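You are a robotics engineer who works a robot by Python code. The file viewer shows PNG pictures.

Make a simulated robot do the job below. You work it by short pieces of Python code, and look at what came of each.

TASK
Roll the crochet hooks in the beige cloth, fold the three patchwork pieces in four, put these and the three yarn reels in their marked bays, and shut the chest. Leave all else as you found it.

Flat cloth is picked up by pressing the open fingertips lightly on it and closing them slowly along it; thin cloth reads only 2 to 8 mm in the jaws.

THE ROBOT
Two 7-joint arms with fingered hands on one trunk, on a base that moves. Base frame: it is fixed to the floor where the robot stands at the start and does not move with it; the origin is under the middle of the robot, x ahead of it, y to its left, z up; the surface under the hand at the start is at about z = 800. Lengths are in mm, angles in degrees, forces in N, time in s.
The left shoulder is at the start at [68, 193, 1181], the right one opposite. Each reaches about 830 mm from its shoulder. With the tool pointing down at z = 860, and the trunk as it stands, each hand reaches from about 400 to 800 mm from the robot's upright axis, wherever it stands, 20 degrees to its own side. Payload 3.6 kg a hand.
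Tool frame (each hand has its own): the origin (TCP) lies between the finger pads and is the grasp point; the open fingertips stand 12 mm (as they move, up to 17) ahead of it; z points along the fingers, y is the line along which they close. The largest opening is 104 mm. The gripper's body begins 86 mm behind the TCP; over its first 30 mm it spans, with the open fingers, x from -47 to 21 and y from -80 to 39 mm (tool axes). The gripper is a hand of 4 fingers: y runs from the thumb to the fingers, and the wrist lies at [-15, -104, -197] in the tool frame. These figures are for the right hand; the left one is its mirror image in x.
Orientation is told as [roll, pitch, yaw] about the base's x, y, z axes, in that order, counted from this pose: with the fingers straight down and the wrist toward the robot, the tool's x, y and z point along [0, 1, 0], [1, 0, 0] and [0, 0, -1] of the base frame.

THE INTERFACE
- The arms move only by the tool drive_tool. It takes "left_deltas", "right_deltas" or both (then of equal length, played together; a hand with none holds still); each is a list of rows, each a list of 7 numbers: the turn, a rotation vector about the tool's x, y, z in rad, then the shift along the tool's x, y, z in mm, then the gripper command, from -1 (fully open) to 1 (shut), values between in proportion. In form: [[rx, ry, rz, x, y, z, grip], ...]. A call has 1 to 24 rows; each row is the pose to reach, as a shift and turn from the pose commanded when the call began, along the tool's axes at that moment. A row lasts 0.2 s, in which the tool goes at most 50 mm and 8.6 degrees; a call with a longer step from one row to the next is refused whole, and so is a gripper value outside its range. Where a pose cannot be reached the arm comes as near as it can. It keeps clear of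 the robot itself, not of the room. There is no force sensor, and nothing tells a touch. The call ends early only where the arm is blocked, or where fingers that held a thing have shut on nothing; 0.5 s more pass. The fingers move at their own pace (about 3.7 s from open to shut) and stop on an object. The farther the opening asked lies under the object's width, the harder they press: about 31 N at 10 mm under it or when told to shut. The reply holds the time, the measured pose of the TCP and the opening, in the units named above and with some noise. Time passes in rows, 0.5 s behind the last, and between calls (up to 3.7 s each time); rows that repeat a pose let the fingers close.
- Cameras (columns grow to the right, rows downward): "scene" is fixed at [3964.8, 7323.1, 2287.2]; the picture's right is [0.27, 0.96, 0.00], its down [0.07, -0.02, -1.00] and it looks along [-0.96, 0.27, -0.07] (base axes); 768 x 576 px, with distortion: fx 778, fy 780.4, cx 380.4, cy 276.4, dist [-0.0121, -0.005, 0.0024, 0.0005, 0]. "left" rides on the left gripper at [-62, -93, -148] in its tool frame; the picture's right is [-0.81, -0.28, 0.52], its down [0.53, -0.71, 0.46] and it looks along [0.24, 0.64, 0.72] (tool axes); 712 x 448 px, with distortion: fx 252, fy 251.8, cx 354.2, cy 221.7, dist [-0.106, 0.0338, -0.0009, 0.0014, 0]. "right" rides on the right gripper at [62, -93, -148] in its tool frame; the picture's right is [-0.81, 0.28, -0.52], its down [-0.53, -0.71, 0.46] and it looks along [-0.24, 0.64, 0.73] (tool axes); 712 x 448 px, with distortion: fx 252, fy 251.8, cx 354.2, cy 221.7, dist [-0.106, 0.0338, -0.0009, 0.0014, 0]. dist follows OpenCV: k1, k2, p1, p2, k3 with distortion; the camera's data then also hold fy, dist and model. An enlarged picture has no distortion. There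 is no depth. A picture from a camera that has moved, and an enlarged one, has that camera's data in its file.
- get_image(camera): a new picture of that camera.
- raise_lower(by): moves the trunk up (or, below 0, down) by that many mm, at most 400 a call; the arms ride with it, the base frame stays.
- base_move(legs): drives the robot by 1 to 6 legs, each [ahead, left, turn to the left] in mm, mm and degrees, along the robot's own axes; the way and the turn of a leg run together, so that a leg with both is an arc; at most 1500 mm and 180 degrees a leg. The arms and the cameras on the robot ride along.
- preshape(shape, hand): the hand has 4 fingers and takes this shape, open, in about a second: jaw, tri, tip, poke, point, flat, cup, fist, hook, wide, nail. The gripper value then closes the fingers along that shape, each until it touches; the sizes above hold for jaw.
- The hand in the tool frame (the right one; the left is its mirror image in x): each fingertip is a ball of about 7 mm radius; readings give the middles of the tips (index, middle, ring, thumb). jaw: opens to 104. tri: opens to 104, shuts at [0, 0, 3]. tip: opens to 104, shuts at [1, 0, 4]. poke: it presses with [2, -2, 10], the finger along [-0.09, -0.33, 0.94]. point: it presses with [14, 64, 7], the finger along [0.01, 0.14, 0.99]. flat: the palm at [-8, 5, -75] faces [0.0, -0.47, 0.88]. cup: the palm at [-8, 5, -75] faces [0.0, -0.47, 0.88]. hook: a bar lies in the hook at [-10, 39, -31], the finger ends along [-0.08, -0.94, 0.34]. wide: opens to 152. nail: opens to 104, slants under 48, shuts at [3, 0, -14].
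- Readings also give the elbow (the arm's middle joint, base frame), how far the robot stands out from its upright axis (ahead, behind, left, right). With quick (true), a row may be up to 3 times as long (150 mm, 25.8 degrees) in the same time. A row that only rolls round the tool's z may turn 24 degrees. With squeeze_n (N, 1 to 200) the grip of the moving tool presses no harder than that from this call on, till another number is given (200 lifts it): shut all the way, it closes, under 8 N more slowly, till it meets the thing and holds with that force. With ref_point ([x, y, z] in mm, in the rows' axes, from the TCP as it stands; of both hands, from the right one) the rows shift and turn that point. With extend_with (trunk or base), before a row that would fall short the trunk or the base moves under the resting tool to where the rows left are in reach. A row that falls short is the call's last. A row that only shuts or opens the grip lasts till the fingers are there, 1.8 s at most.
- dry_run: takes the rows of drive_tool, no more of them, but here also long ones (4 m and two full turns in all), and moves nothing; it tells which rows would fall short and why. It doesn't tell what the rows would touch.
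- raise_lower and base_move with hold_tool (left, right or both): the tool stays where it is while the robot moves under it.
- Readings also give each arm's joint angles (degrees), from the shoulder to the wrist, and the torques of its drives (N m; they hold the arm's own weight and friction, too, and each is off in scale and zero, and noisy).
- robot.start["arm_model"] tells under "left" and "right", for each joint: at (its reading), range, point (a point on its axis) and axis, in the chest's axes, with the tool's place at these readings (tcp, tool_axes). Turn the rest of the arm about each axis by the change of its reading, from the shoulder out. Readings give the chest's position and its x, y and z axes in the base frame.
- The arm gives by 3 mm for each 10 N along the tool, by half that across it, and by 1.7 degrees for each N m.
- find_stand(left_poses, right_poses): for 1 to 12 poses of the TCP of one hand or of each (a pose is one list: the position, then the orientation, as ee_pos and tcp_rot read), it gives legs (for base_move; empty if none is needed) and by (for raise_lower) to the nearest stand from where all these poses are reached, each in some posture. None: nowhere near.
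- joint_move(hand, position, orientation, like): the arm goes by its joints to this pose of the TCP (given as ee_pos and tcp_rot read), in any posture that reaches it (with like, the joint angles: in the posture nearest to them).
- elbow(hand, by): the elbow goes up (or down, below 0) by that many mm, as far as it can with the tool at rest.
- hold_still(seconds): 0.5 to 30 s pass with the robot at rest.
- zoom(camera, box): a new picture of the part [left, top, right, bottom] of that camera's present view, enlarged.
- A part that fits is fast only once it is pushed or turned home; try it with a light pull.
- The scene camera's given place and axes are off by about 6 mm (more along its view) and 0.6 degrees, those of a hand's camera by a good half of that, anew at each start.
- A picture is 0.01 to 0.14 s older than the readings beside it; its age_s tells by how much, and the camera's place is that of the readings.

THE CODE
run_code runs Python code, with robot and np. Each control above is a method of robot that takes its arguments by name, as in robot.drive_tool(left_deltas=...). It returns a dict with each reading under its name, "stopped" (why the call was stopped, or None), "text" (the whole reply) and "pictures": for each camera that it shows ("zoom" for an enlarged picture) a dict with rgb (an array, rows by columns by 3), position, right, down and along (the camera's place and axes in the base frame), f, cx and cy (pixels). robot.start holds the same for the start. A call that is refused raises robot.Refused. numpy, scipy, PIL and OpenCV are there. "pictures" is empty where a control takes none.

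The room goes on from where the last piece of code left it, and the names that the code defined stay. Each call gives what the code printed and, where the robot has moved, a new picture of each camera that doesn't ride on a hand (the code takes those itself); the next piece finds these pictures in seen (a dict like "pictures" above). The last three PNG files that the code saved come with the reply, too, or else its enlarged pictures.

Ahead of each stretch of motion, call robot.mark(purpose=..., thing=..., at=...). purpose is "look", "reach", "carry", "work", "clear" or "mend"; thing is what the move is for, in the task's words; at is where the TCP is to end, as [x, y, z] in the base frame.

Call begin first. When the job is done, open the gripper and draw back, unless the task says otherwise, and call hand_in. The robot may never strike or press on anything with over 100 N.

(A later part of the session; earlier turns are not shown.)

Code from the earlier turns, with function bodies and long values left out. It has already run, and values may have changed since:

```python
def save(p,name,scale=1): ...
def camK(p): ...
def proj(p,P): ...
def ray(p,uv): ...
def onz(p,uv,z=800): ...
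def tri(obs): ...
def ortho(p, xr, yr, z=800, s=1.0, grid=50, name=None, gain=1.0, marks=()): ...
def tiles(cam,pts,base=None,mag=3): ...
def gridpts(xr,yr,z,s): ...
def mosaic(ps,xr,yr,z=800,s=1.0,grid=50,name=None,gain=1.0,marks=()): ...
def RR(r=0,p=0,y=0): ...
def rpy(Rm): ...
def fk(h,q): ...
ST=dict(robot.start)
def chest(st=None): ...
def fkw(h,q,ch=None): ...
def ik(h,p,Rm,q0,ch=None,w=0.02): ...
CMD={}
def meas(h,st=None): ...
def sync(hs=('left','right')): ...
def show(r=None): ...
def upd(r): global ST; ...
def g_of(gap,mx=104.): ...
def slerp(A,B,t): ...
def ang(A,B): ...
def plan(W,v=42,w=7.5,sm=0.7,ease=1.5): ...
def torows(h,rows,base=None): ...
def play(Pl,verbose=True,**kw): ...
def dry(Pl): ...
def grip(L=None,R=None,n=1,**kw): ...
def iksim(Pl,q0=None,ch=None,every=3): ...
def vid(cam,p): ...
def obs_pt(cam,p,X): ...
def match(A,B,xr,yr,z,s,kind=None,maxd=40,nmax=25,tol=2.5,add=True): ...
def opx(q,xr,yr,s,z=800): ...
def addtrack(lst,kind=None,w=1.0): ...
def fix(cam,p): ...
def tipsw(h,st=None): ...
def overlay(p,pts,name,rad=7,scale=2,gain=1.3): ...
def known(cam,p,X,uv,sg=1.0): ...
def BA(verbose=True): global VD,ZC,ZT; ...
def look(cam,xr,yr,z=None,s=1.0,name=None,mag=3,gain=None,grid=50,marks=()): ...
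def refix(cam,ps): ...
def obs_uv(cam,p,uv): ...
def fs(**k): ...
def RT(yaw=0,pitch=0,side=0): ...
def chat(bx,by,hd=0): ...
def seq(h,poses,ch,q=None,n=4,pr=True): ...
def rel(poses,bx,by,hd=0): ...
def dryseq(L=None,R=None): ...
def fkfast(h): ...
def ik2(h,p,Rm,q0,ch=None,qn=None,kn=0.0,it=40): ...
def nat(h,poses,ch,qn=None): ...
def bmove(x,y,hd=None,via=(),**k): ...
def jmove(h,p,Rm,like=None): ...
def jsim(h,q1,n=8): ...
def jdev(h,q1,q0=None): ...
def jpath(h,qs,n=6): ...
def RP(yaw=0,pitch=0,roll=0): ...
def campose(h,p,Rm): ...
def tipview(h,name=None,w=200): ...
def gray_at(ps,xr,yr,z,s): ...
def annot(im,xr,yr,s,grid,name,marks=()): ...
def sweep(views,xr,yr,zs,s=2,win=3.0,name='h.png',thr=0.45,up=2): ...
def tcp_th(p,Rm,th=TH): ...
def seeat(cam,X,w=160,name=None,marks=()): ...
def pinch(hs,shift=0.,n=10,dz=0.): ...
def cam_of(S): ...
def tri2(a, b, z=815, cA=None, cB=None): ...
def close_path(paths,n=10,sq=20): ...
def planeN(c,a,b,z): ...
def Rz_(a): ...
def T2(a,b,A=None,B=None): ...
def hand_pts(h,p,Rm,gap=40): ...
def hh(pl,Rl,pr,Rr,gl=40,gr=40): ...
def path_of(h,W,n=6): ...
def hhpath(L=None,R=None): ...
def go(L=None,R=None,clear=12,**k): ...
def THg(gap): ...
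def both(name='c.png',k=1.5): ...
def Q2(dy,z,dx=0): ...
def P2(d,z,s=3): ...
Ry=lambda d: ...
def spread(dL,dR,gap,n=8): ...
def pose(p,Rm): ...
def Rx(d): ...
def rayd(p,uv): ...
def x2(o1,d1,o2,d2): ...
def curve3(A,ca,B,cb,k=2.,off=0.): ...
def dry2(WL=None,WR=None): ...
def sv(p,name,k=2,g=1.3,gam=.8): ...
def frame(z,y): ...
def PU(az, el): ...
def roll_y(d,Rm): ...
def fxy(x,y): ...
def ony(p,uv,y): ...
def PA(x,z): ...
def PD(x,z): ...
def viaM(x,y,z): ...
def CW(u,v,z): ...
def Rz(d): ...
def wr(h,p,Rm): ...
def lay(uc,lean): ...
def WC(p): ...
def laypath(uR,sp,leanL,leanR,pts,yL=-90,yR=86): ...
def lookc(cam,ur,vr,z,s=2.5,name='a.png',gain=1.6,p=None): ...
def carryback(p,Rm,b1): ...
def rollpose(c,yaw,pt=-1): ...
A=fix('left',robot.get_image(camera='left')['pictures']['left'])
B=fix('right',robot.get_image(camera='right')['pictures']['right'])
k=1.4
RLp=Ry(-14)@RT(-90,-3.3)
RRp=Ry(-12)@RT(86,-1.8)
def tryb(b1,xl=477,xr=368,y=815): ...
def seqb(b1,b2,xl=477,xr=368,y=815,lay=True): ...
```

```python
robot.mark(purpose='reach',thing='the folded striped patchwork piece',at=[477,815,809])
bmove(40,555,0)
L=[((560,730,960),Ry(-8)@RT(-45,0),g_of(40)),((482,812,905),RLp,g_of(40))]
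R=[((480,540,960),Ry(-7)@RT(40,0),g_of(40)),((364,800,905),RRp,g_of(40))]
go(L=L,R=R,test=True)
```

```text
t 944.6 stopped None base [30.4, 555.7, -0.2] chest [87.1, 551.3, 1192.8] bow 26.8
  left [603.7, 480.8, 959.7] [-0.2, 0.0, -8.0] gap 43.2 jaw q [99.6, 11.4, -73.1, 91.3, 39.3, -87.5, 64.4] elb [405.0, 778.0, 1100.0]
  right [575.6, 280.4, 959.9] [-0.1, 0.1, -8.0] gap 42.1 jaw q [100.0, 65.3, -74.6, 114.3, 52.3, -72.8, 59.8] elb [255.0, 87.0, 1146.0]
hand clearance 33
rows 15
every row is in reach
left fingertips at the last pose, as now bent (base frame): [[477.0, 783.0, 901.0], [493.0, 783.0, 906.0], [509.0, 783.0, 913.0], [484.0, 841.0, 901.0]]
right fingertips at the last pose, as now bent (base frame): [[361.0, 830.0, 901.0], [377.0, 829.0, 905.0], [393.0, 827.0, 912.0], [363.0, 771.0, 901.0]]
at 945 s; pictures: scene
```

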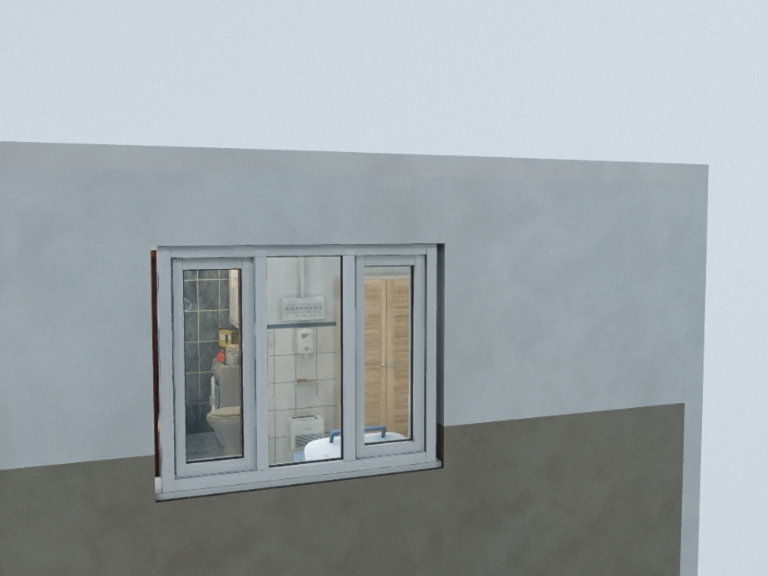

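```python
go(L=L,R=R)
both('now.png',1.4)
SA=look('left',(320,540),(780,1000),z=806,s=4,grid=20,name='a.png')
SB=look('right',(320,540),(780,1000),z=806,s=4,grid=20,name='b.png')
```

```text
NOTE ["left joints allow a turn about the tool's z of: [150.0, -40.0]", "right joints allow a turn about the tool's z of: [80.0, -80.0]"]
left rows 15 at [481.7 811.9 905.3] [14.1, -3.5, -90.6] err [-0.3 -0.1  0.3] 0.4 gap 40.5 q [79, 78, -64, 108, 115, -55, -79]
right rows 15 at [363.7 801.  905. ] [-12.0, -2.4, 86.3] err [-0.3  1.   0. ] 0.3 gap 40.5 q [97, -4, -91, 106, 45, -63, 24]
at 949 s; pictures: scene, now.png, a.png, b.png
```

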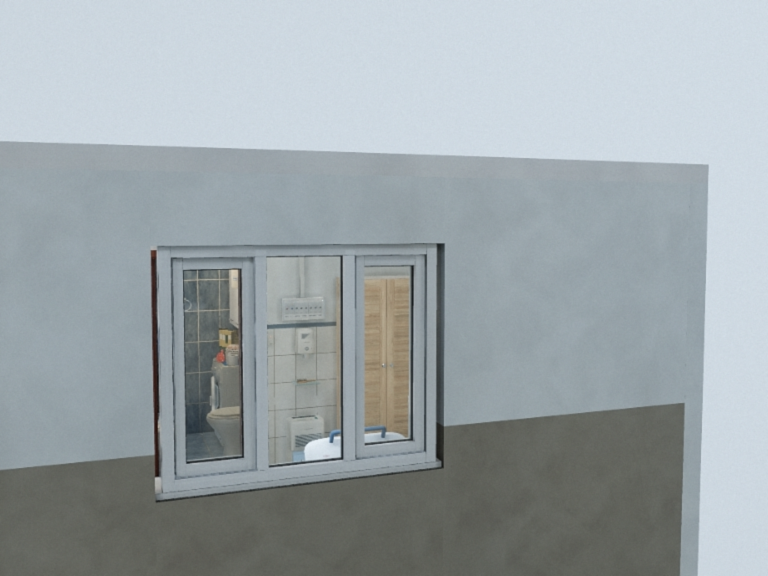

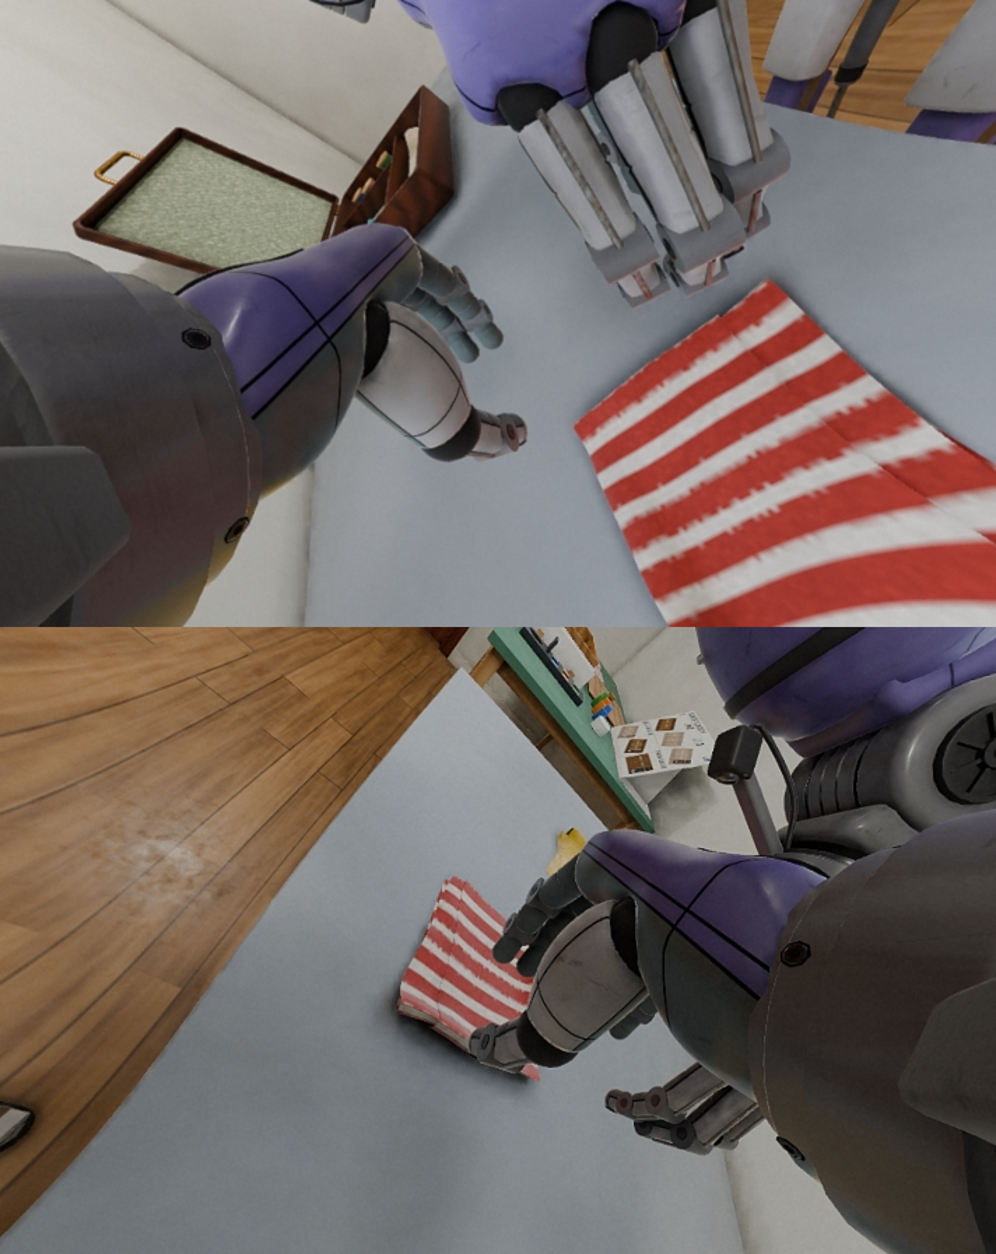

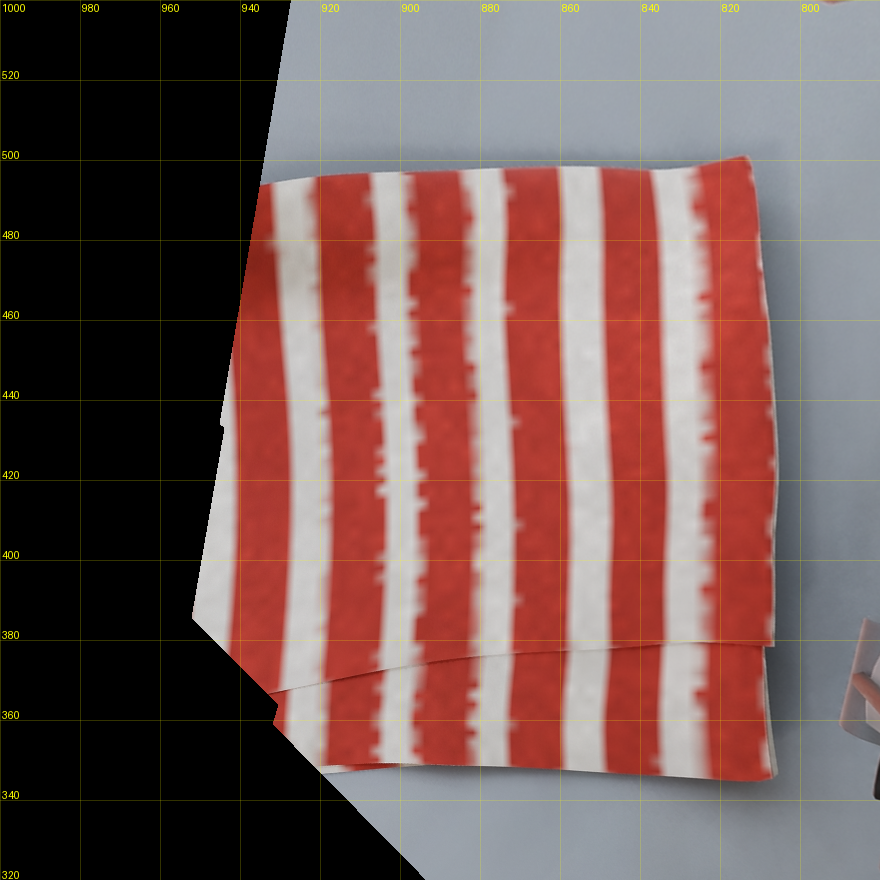

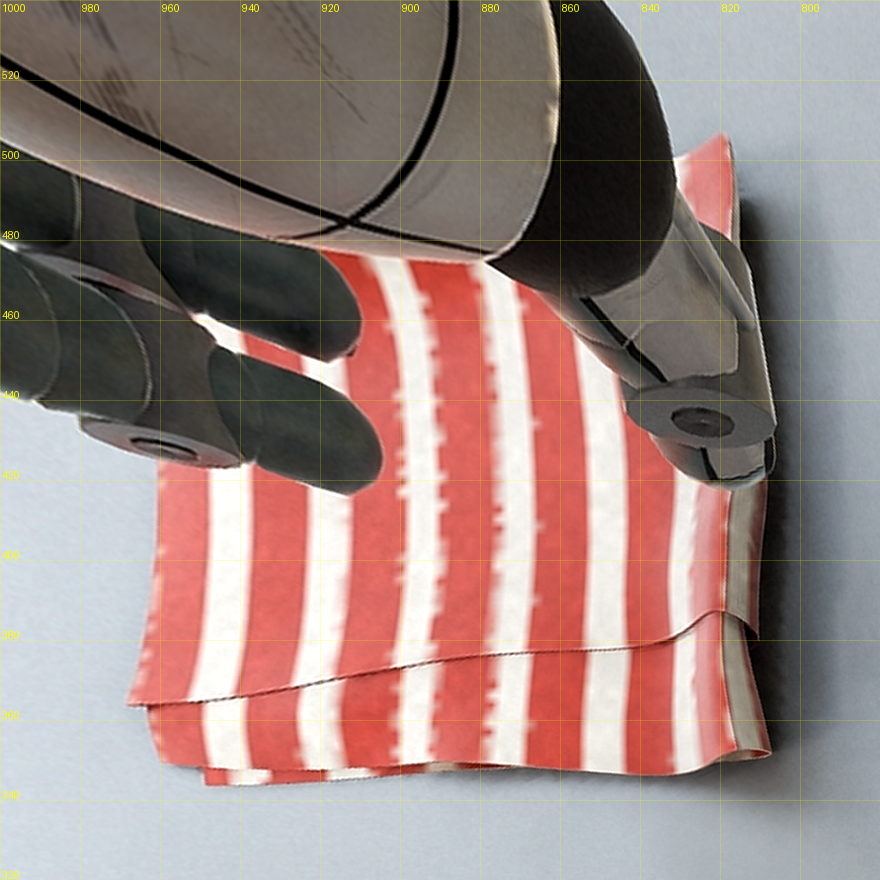

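```python
L=[((477,815,835),RLp,g_of(32)),((477,815,810.0),RLp,g_of(32))]
R=[((366,811,835),RRp,g_of(32)),((366,811,810.0),RRp,g_of(32))]
robot.mark(purpose='reach',thing='the folded striped patchwork piece',at=[477,815,810])
go(L=L,R=R,v=16)
print(tipsw('left').round(1),tipsw('right').round(1))
A=seeat('left',np.array([420,815,808.]),w=330,name='a.png'); B=seeat('right',np.array([400,815,808.]),w=260,name='b.png')
```

```text
NOTE ["left joints allow a turn about the tool's z of: [180.0, -30.0]", "right joints allow a turn about the tool's z of: [80.0, -70.0]"]
left rows 8 at [476.6 814.5 813.9] [14.2, -3.2, -90.5] err [-0.4 -0.5  3.9] 0.4 gap 32.4 q [73, 73, -70, 101, 115, -45, -90]
right rows 8 at [364.3 812.1 813.7] [-12.1, -2.4, 86.4] err [-1.7  1.1  3.7] 0.2 gap 32.7 q [81, -5, -92, 95, 34, -58, 14]
[[472.2 790.7 809.5]
 [488.1 791.1 814.5]
 [504.4 790.9 821.3]
 [478.2 838.5 809.7]] [[361.6 835.  809.8]
 [377.2 834.  813.1]
 [391.9 834.3 820.2]
 [363.7 787.4 809.6]]
at 951 s; pictures: scene, a.png, b.png
```

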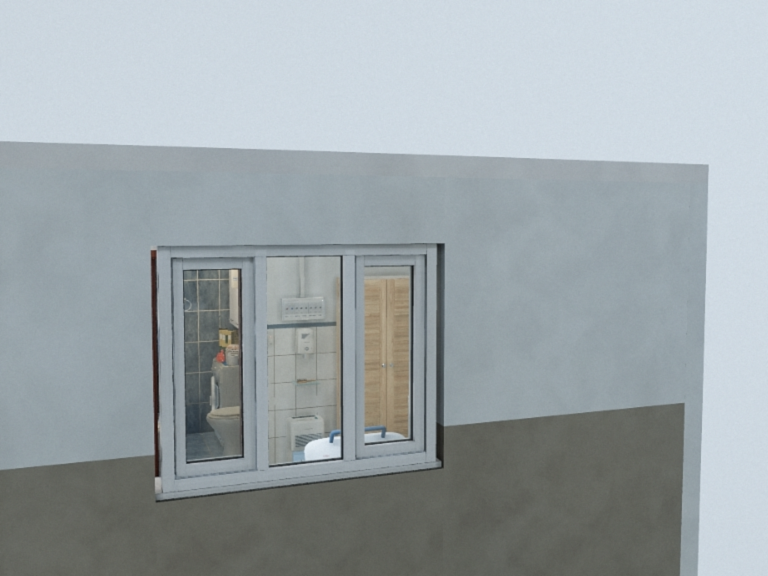

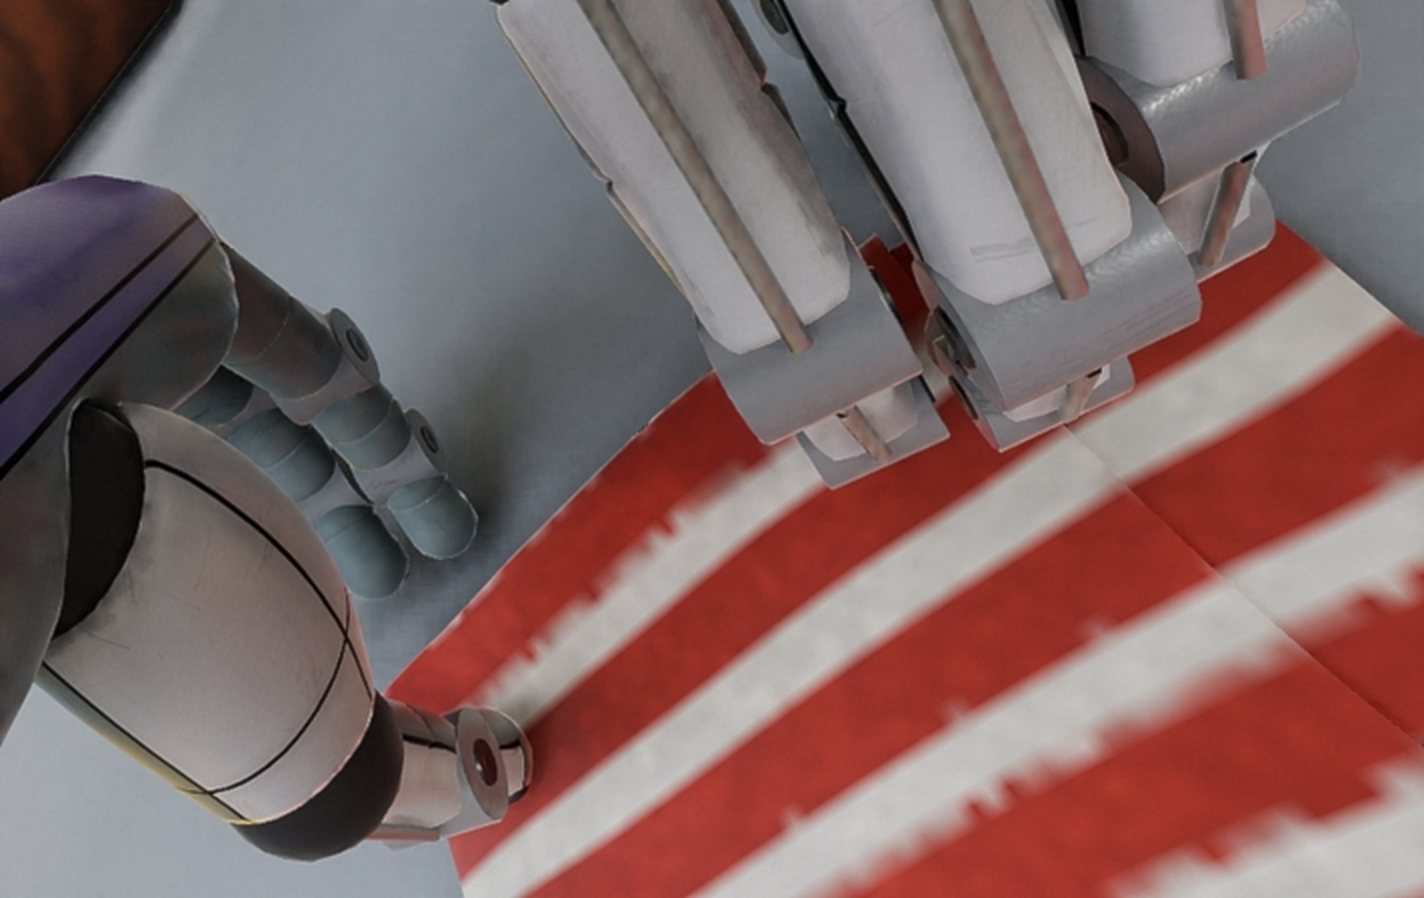

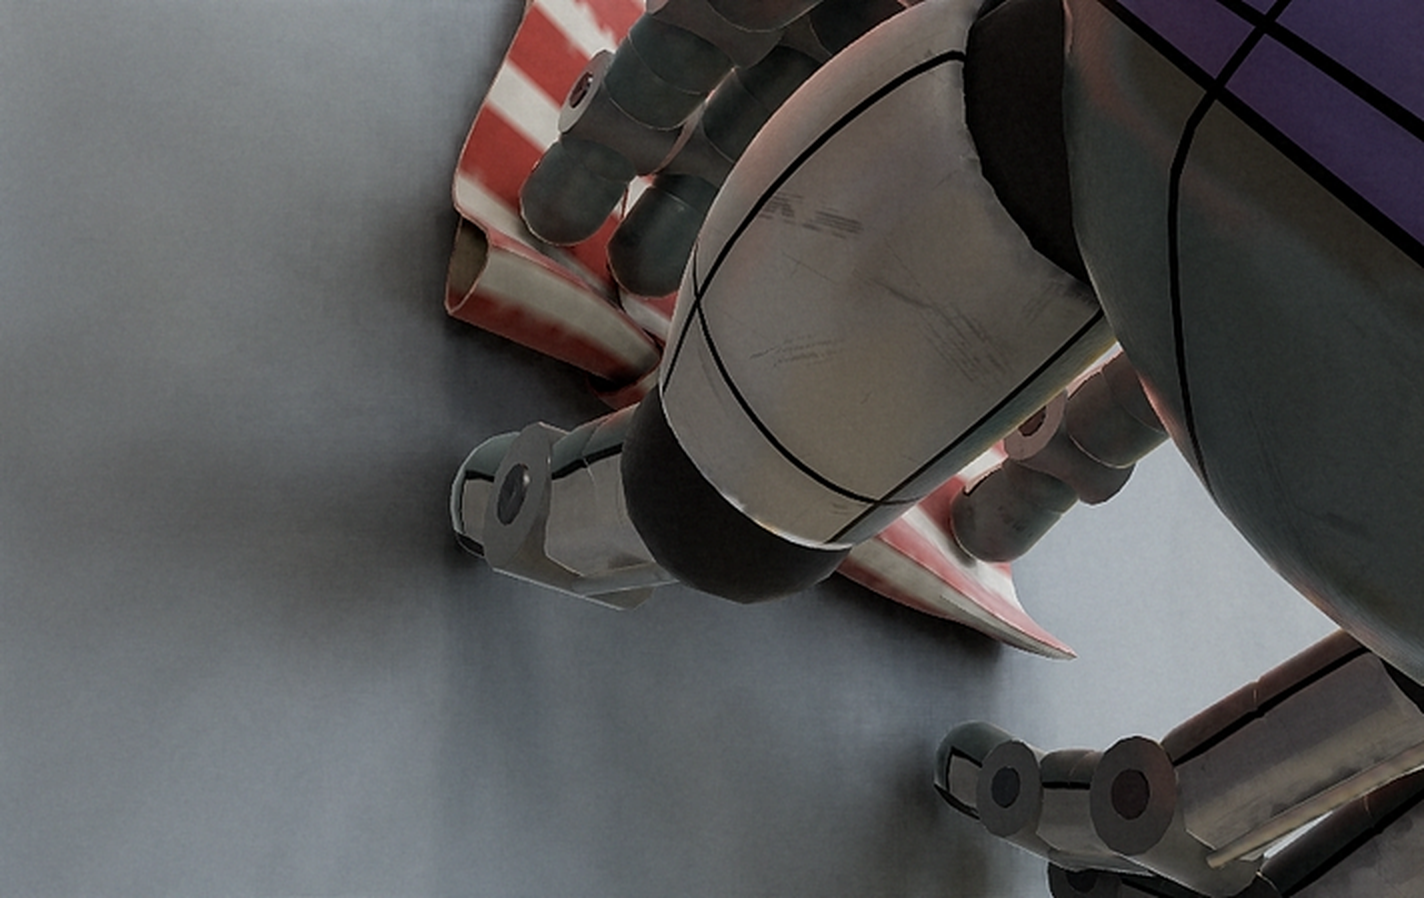

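```python
close_path({'left':((477,830.5,810.2),None),'right':((366,827,810.2),None)},n=10,sq=20)
A=seeat('left',np.array([420,825,808.]),w=330,name='a.png'); B=seeat('right',np.array([400,825,808.]),w=260,name='b.png')
```

```text
left [476.1, 829.0, 812.8] gap 7.3 [[-5.1, 12.1, 4.4], [12.1, 11.1, 3.7], [27.8, 7.1, 0.3], [-2.4, -1.1, -1.1]]
right [365.7, 827.3, 812.9] gap 8.4 [[5.8, 9.0, 2.2], [-10.3, 11.3, 2.1], [-27.2, 8.3, -0.5], [0.0, -2.9, 0.6]]
at 953 s; pictures: scene, a.png, b.png
```

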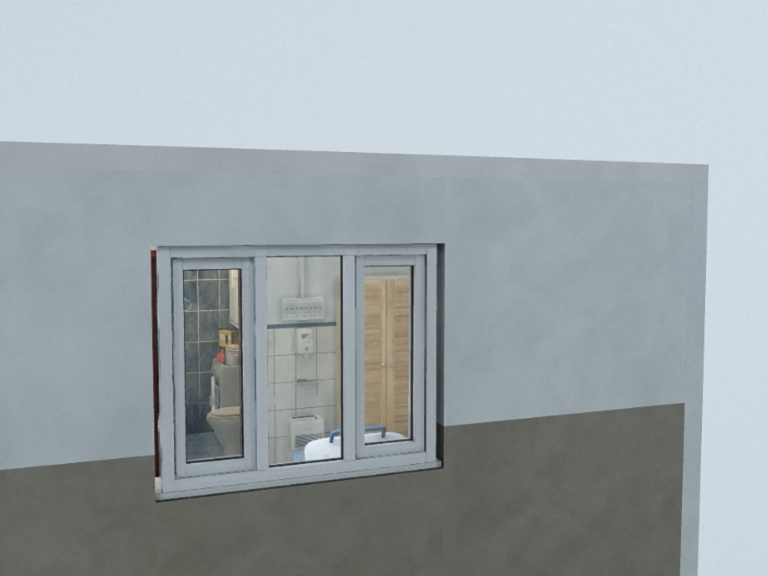

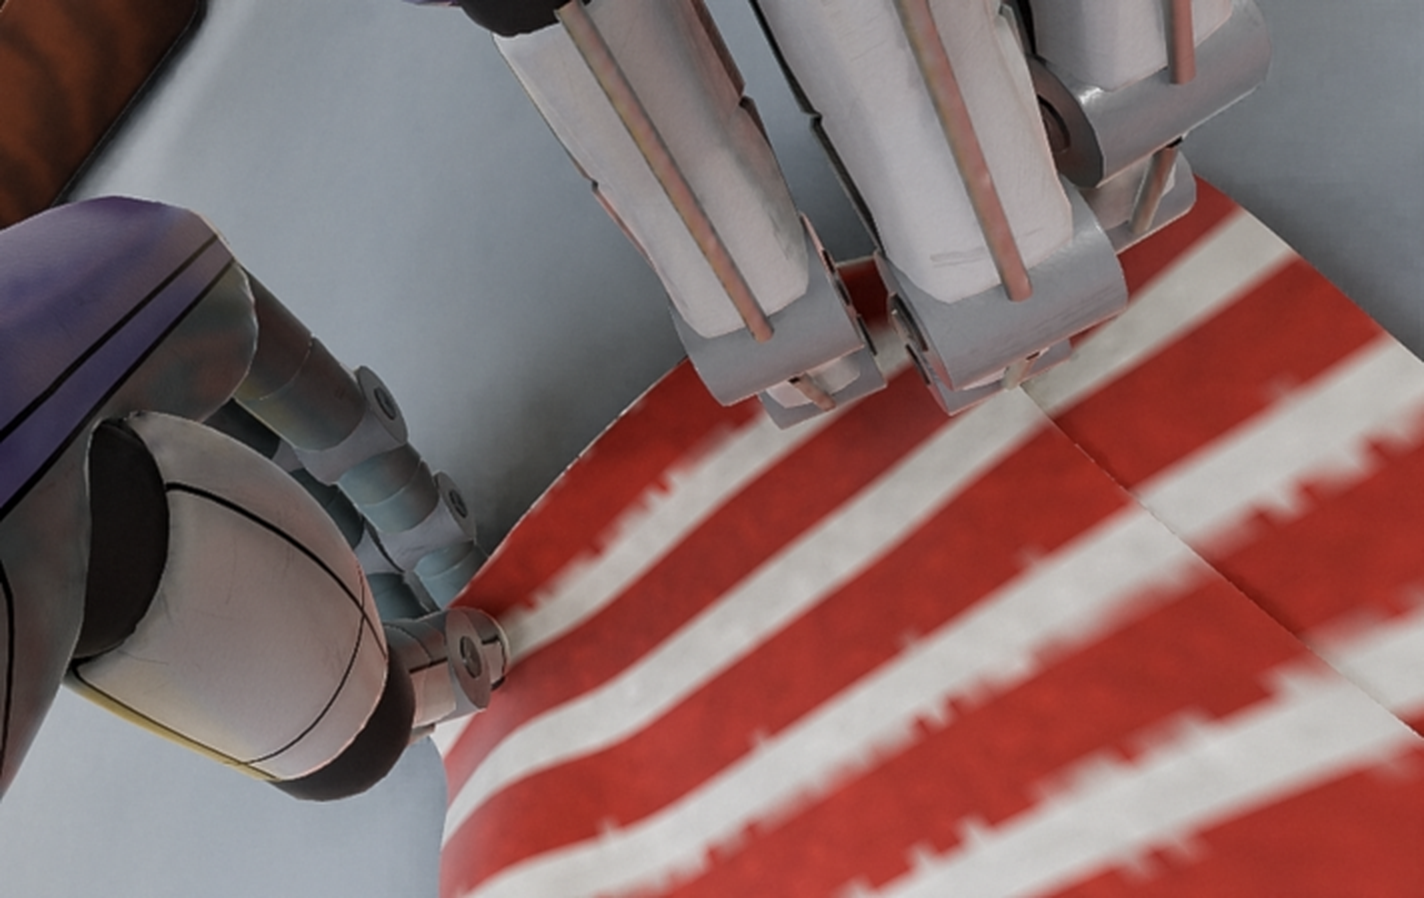

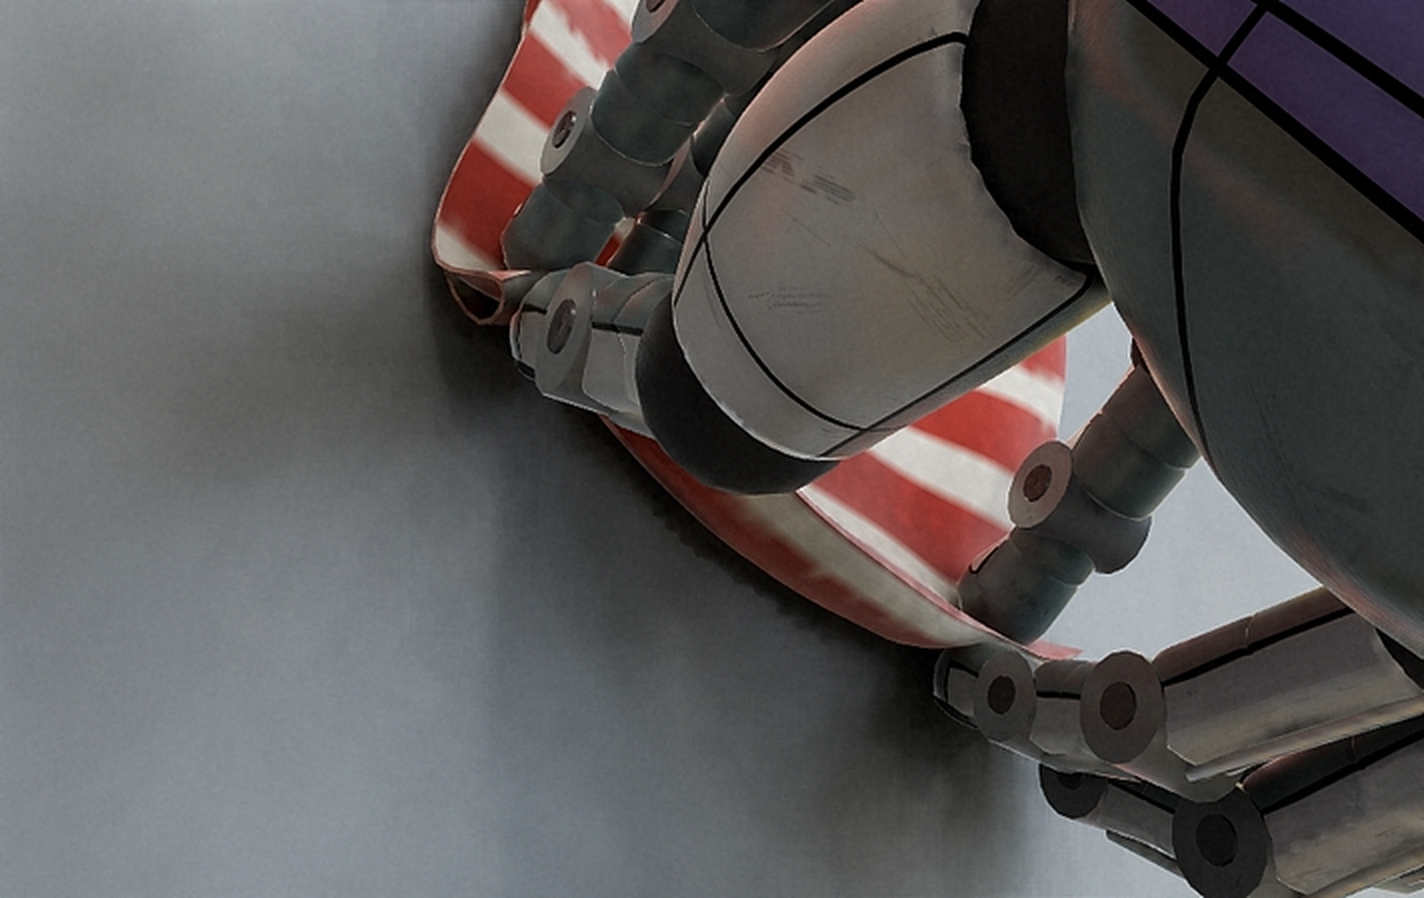

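```python
b2=np.array((127,230,-12.))
def offs(d): return [(CMD['left'][0]+np.array(d,float),RLp,None)],[(CMD['right'][0]+np.array(d,float),RRp,None)]
pL,pR=CMD['left'][0].copy(),CMD['right'][0].copy()
L=[(pL+np.array(d,float),RLp,None) for d in [(0,3,35),(0,25,110),(15,45,190)]]
R=[(pR+np.array(d,float),RRp,None) for d in [(0,3,35),(0,25,110),(15,45,190)]]
robot.mark(purpose='carry',thing='the folded striped patchwork piece',at=[float(x) for x in CW(296,180,852)])
go(L=L,R=R,v=18)
both('now.png',1.4)
```

```text
NOTE ["left joints allow a turn about the tool's z of: [120.0, -60.0]", "right joints allow a turn about the tool's z of: [40.0, -40.0]"]
left rows 13 at [ 491.6  875.  1000.2] [14.1, -3.5, -90.6] err [-0.4 -0.5  0. ] 0.4 gap 4.3 q [88, 81, -56, 100, 123, -72, -82]
right rows 13 at [ 380.6  873.4 1000. ] [-12.0, -2.4, 86.3] err [-0.4  1.4 -0.2] 0.3 gap 5.4 q [114, -17, -87, 89, 63, -60, 21]
at 958 s; pictures: scene, now.png
```

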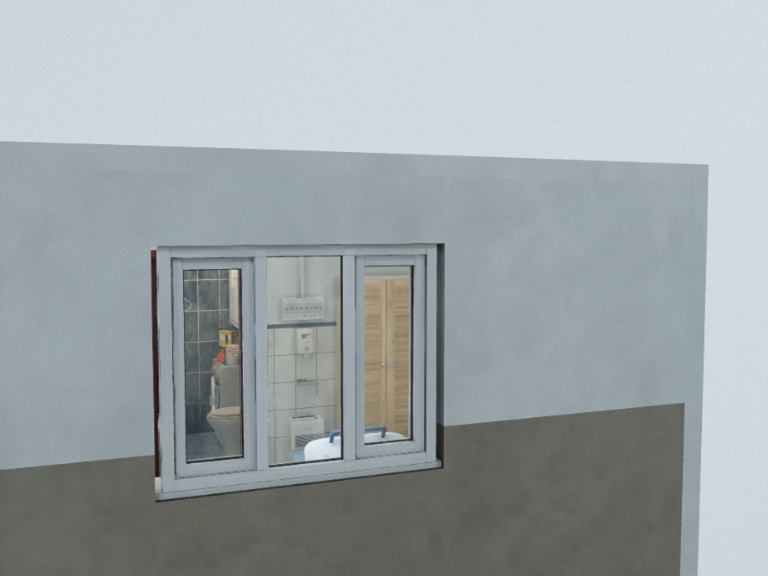

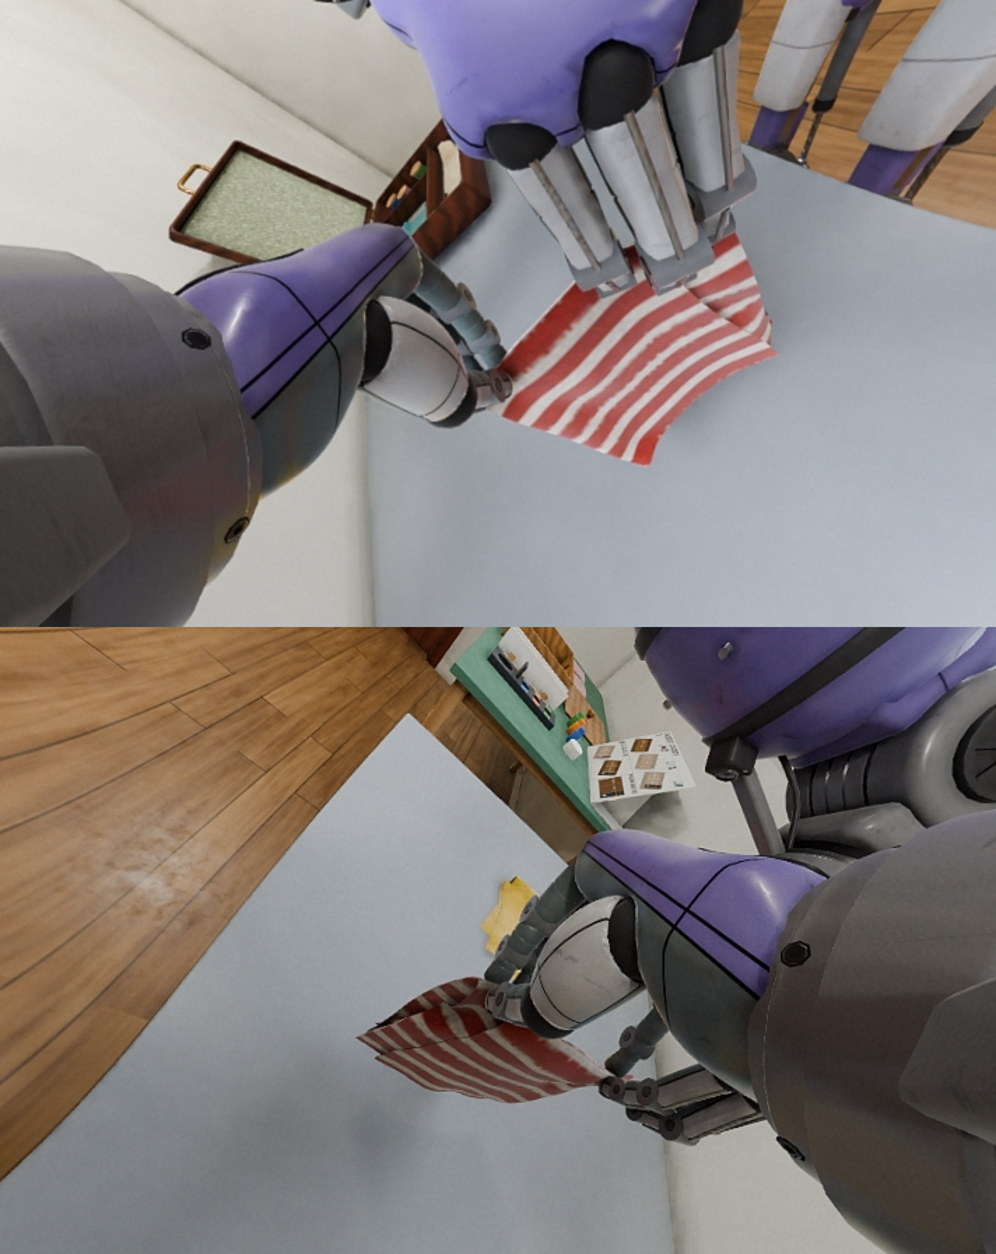

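```python
LID1=fix('left',robot.zoom(camera='left',box=[100,80,300,206])['pictures']['zoom']); overlay(LID1,(), 'lid1.png')
sp_=111
start=laypath(185,sp_,14,12,[(450,1010,0,-2)])
cl=carryback(*start[0][0][:2],b2); cr=carryback(*start[1][0][:2],b2)
print(cl[0],cr[0],rpy(cl[1]),rpy(cr[1]))
WL,WR=laypath(185,sp_,16,14,[(365,985,6,-8),(300,950,10,-14),(240,905,10,-14),(182,855,8,-10),(165,930,0,0)])
r=dryseq(L=[cl]+[carryback(w[0],w[1],b2) for w in WL],R=[cr]+[carryback(w[0],w[1],b2) for w in WR])
print([round(hh(a[0],a[1],b[0],b[1],5,5)) for a,b in zip(WL,WR)])
```

```text
[ 687.72004944  896.11289839 1010.        ] [ 576.78107547  892.43267359 1010.        ] [ 14.    0.  -88.1] [-11.9847256   -2.78746257  88.40239987]
right hand would fall short: row 1 (row 1: the arm would meet the robot's body; short by 53.0 mm and 0.0 degrees; another posture of the arm reaches the last pose; with extend_with the robot looks for a place from which the rows are in reach)
[32, 33, 33, 32, 31]
at 959 s; pictures: scene, lid1.png
```

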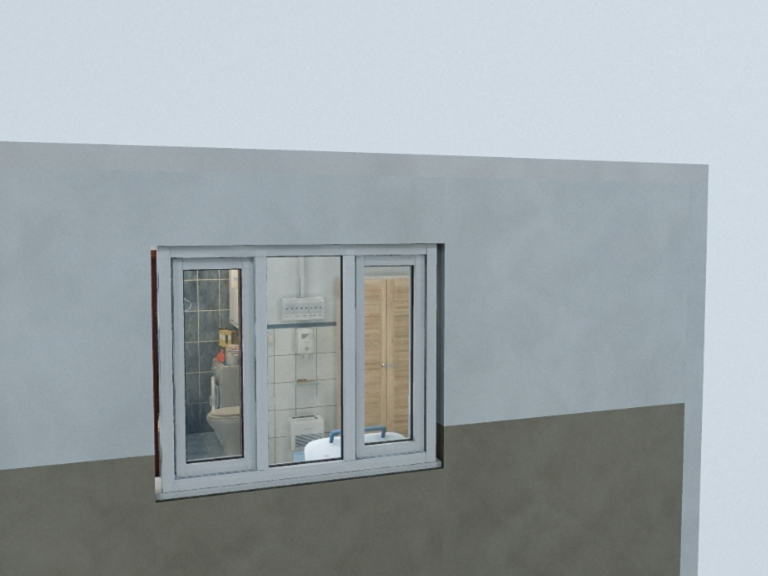

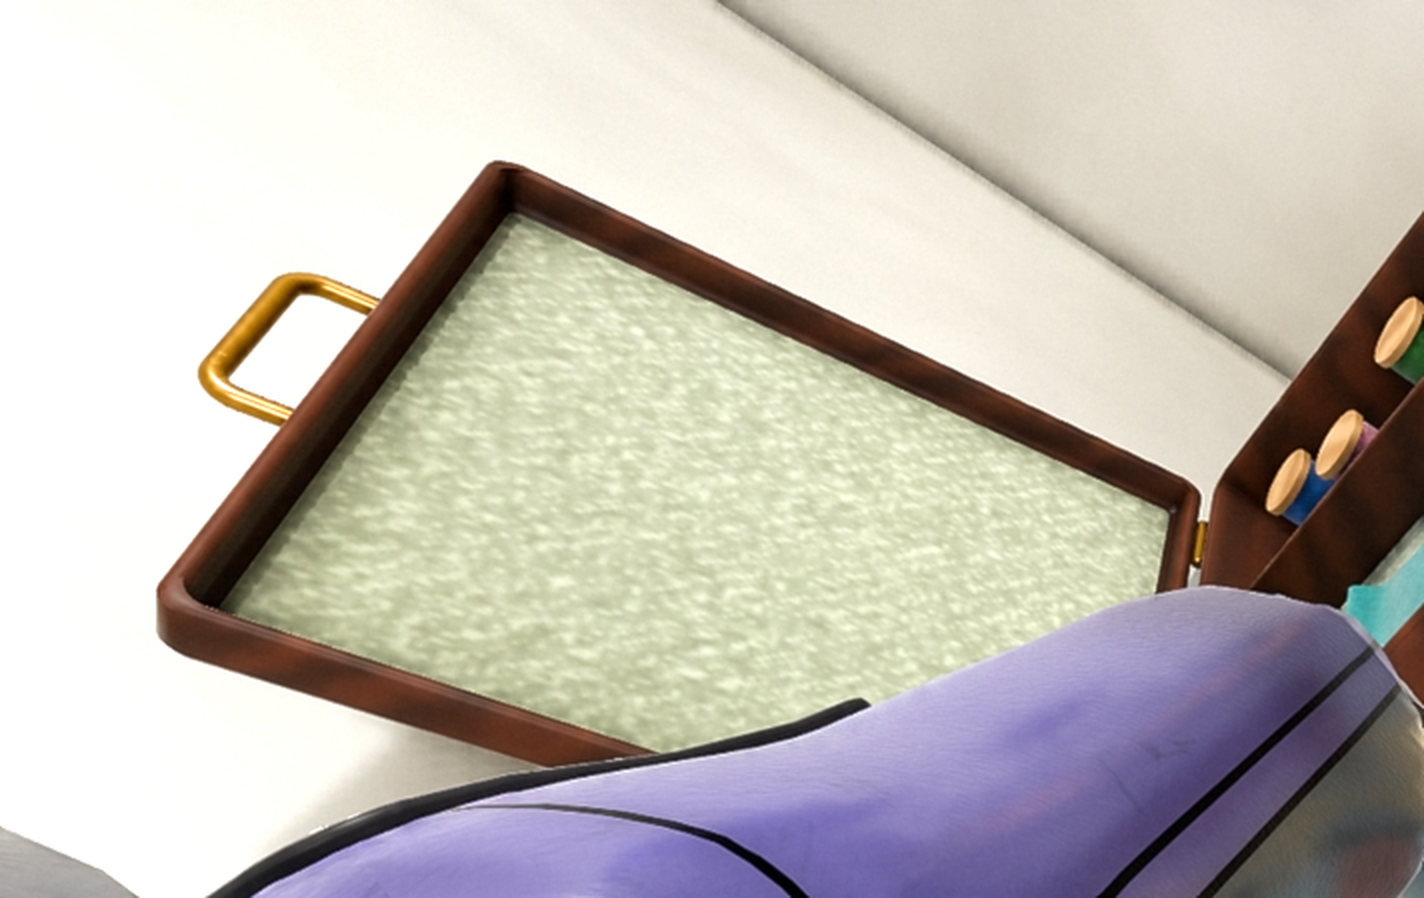

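```python
for b in [(122,280,-12),(120,300,-12),(120,320,-14),(120,300,-8)]:
    b2=np.array(b,float)
    start=laypath(185,sp_,14,12,[(430,1010,0,-2)])
    cl=carryback(*start[0][0][:2],b2); cr=carryback(*start[1][0][:2],b2)
    print(b,cl[0].round(),cr[0].round())
    r=dryseq(L=[cl]+[carryback(w[0],w[1],b2) for w in WL],R=[cr]+[carryback(w[0],w[1],b2) for w in WR])
```

```text
(122, 280, -12) [ 704.  828. 1010.] [ 593.  825. 1010.]
every row is in reach
(120, 300, -12) [ 710.  809. 1010.] [ 599.  805. 1010.]
every row is in reach
(120, 320, -14) [ 705.  813. 1010.] [ 594.  806. 1010.]
every row is in reach
(120, 300, -8) [ 726.  761. 1010.] [ 615.  765. 1010.]
every row is in reach
at 959 s; pictures: scene
```

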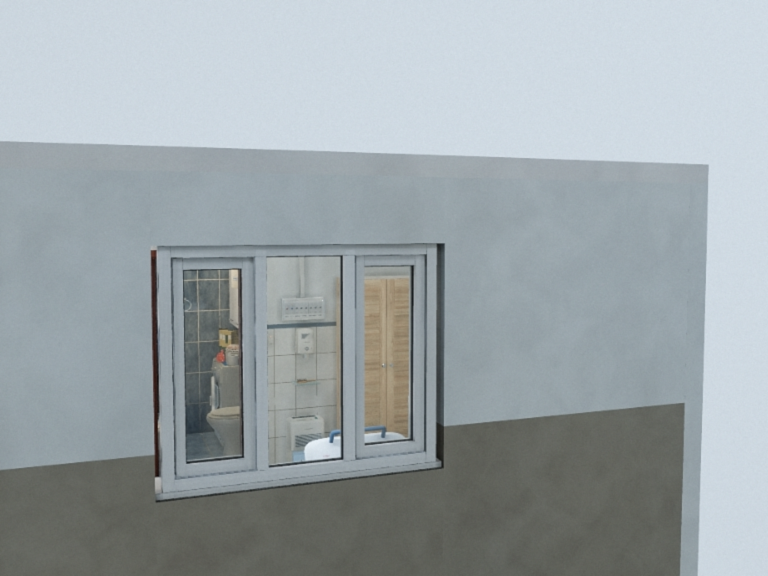

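```python
A=fix('left',robot.get_image(camera='left')['pictures']['left'])
def onz(p,uv,z):
    o,d=rayd(p,np.array(uv,float)); return (o+d*(z-o[2])/d[2]).round(1)
for uv in [(369,420),(371,500),(376,600)]: print(onz(A,np.array(uv)/1.4,800))
b2=np.array((122,280,-12.))
start=laypath(185,sp_,14,12,[(430,1010,0,-2)])
cl=carryback(*start[0][0][:2],b2); cr=carryback(*start[1][0][:2],b2)
print(start[0][0][0])
```

```text
[982.7 584.4 800. ]
[973.  739.4 800. ]
[957.7 877.6 800. ]
[ 836.52187366  408.70599656 1010.        ]
at 959 s; pictures: none, as the robot has not moved
```

```python
robot.mark(purpose='carry',thing='the folded striped patchwork piece',at=[float(x) for x in CW(296,182,855)])
go(L=[(cl[0],cl[1],None)],R=[(cr[0],cr[1],None)],v=26)
cmd_before={h:CMD[h] for h in CMD}
bmove(*b2)
print(WC(CMD['left'][0]),WC(CMD['right'][0]))
both('now.png',1.4)
```

```text
NOTE ["left joints allow a turn about the tool's z of: [0.0, -80.0]", "right joints allow a turn about the tool's z of: [60.0, -10.0]"]
left rows 10 at [ 703.4  828.2 1009.6] [13.8, -0.3, -88.2] err [-0.1 -0.  -0.4] 0.4 gap 4.9 q [111, 32, -62, 32, 103, -87, -94]
right rows 10 at [ 592.3  826.2 1010. ] [-12.1, -2.8, 88.6] err [-0.3  1.7  0. ] 0.2 gap 1.9 q [115, -17, -81, 44, 93, -55, -36]
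t 964.5 stopped None base [133.5, 277.2, -11.8] chest [179.3, 267.1, 1193.5] bow 26.8
  left [838.9, 412.8, 1009.8] [13.9, -0.2, -99.8] gap 4.9 jaw q [111.2, 32.3, -61.6, 31.9, 103.3, -87.0, -94.1] elb [537.0, 538.0, 1171.0]
  right [729.4, 432.6, 1009.5] [-12.2, -2.7, 76.9] gap 0.0 jaw q [114.9, -16.9, -81.6, 43.9, 93.1, -54.9, -35.2] elb [466.0, 132.0, 1179.0]
[ 297.63883611  434.44191009 1009.8       ] [ 186.36516871  435.12083827 1009.5       ]
at 966 s; pictures: scene, now.png
```

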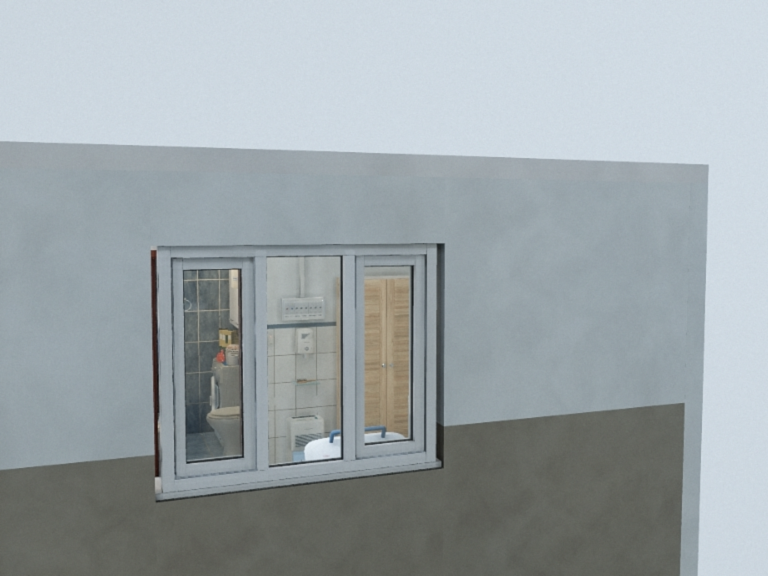

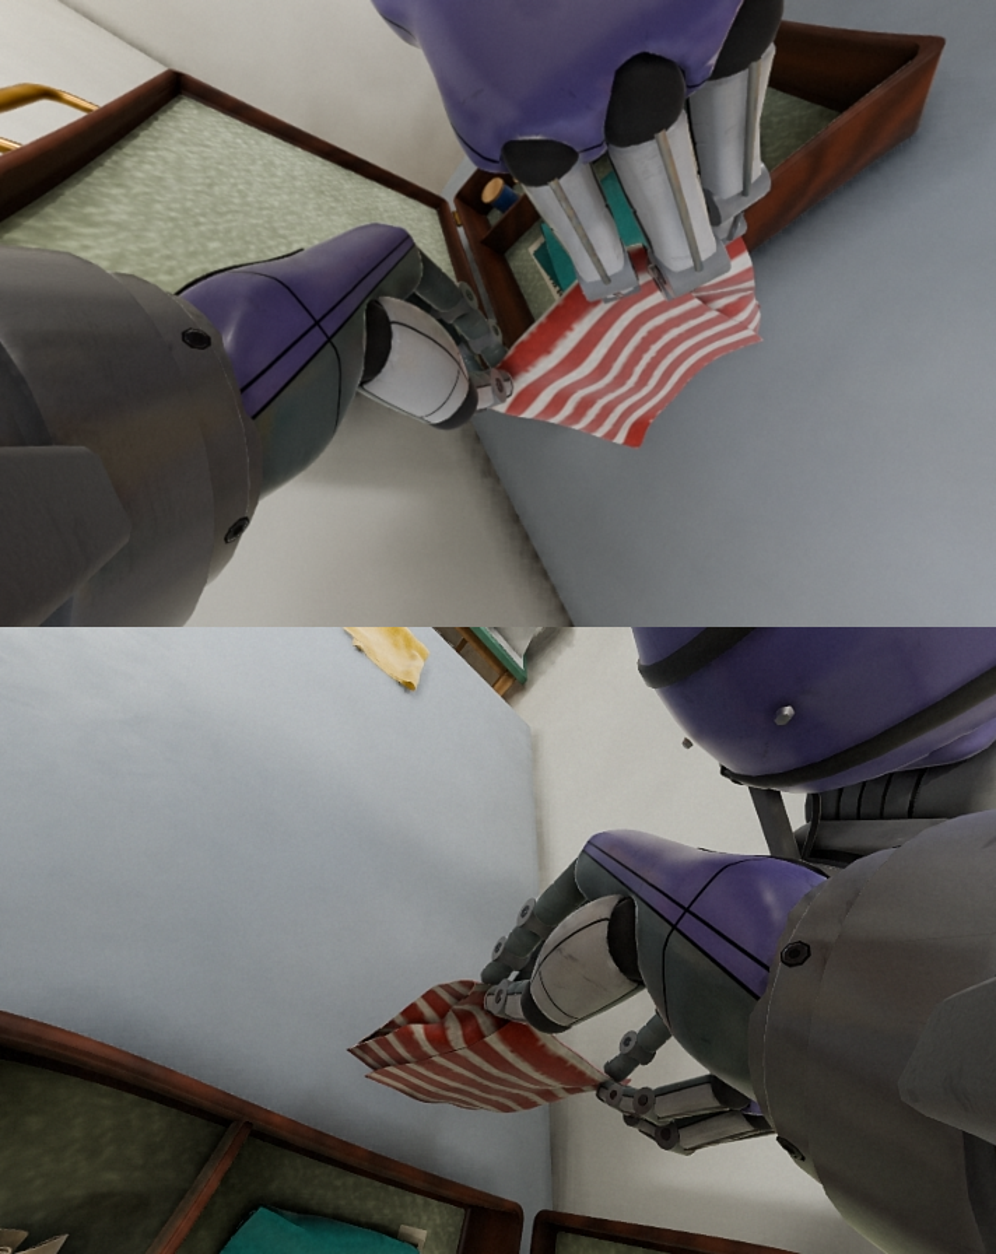

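```python
LID2=fix('left',robot.zoom(camera='left',box=[0,20,200,146])['pictures']['zoom']); overlay(LID2,(), 'lid2.png')
B=seeat('right',CMD['right'][0]+np.array([0,0,-25.]),w=170,name='b.png')
A=seeat('left',CMD['right'][0]+np.array([0,0,-25.]),w=200,name='a.png')
print(ST['right_fingertips'],ST['left_fingertips'])
```

```text
[[8.0, 9.1, 5.3], [-10.3, 8.6, 5.5], [-27.9, 2.5, -0.3], [0.1, -3.8, 2.0]] [[-7.4, 10.8, 4.3], [11.5, 9.4, 4.4], [28.1, 5.6, 1.3], [-2.6, -3.9, 1.1]]
at 967 s; pictures: lid2.png, b.png, a.png
```

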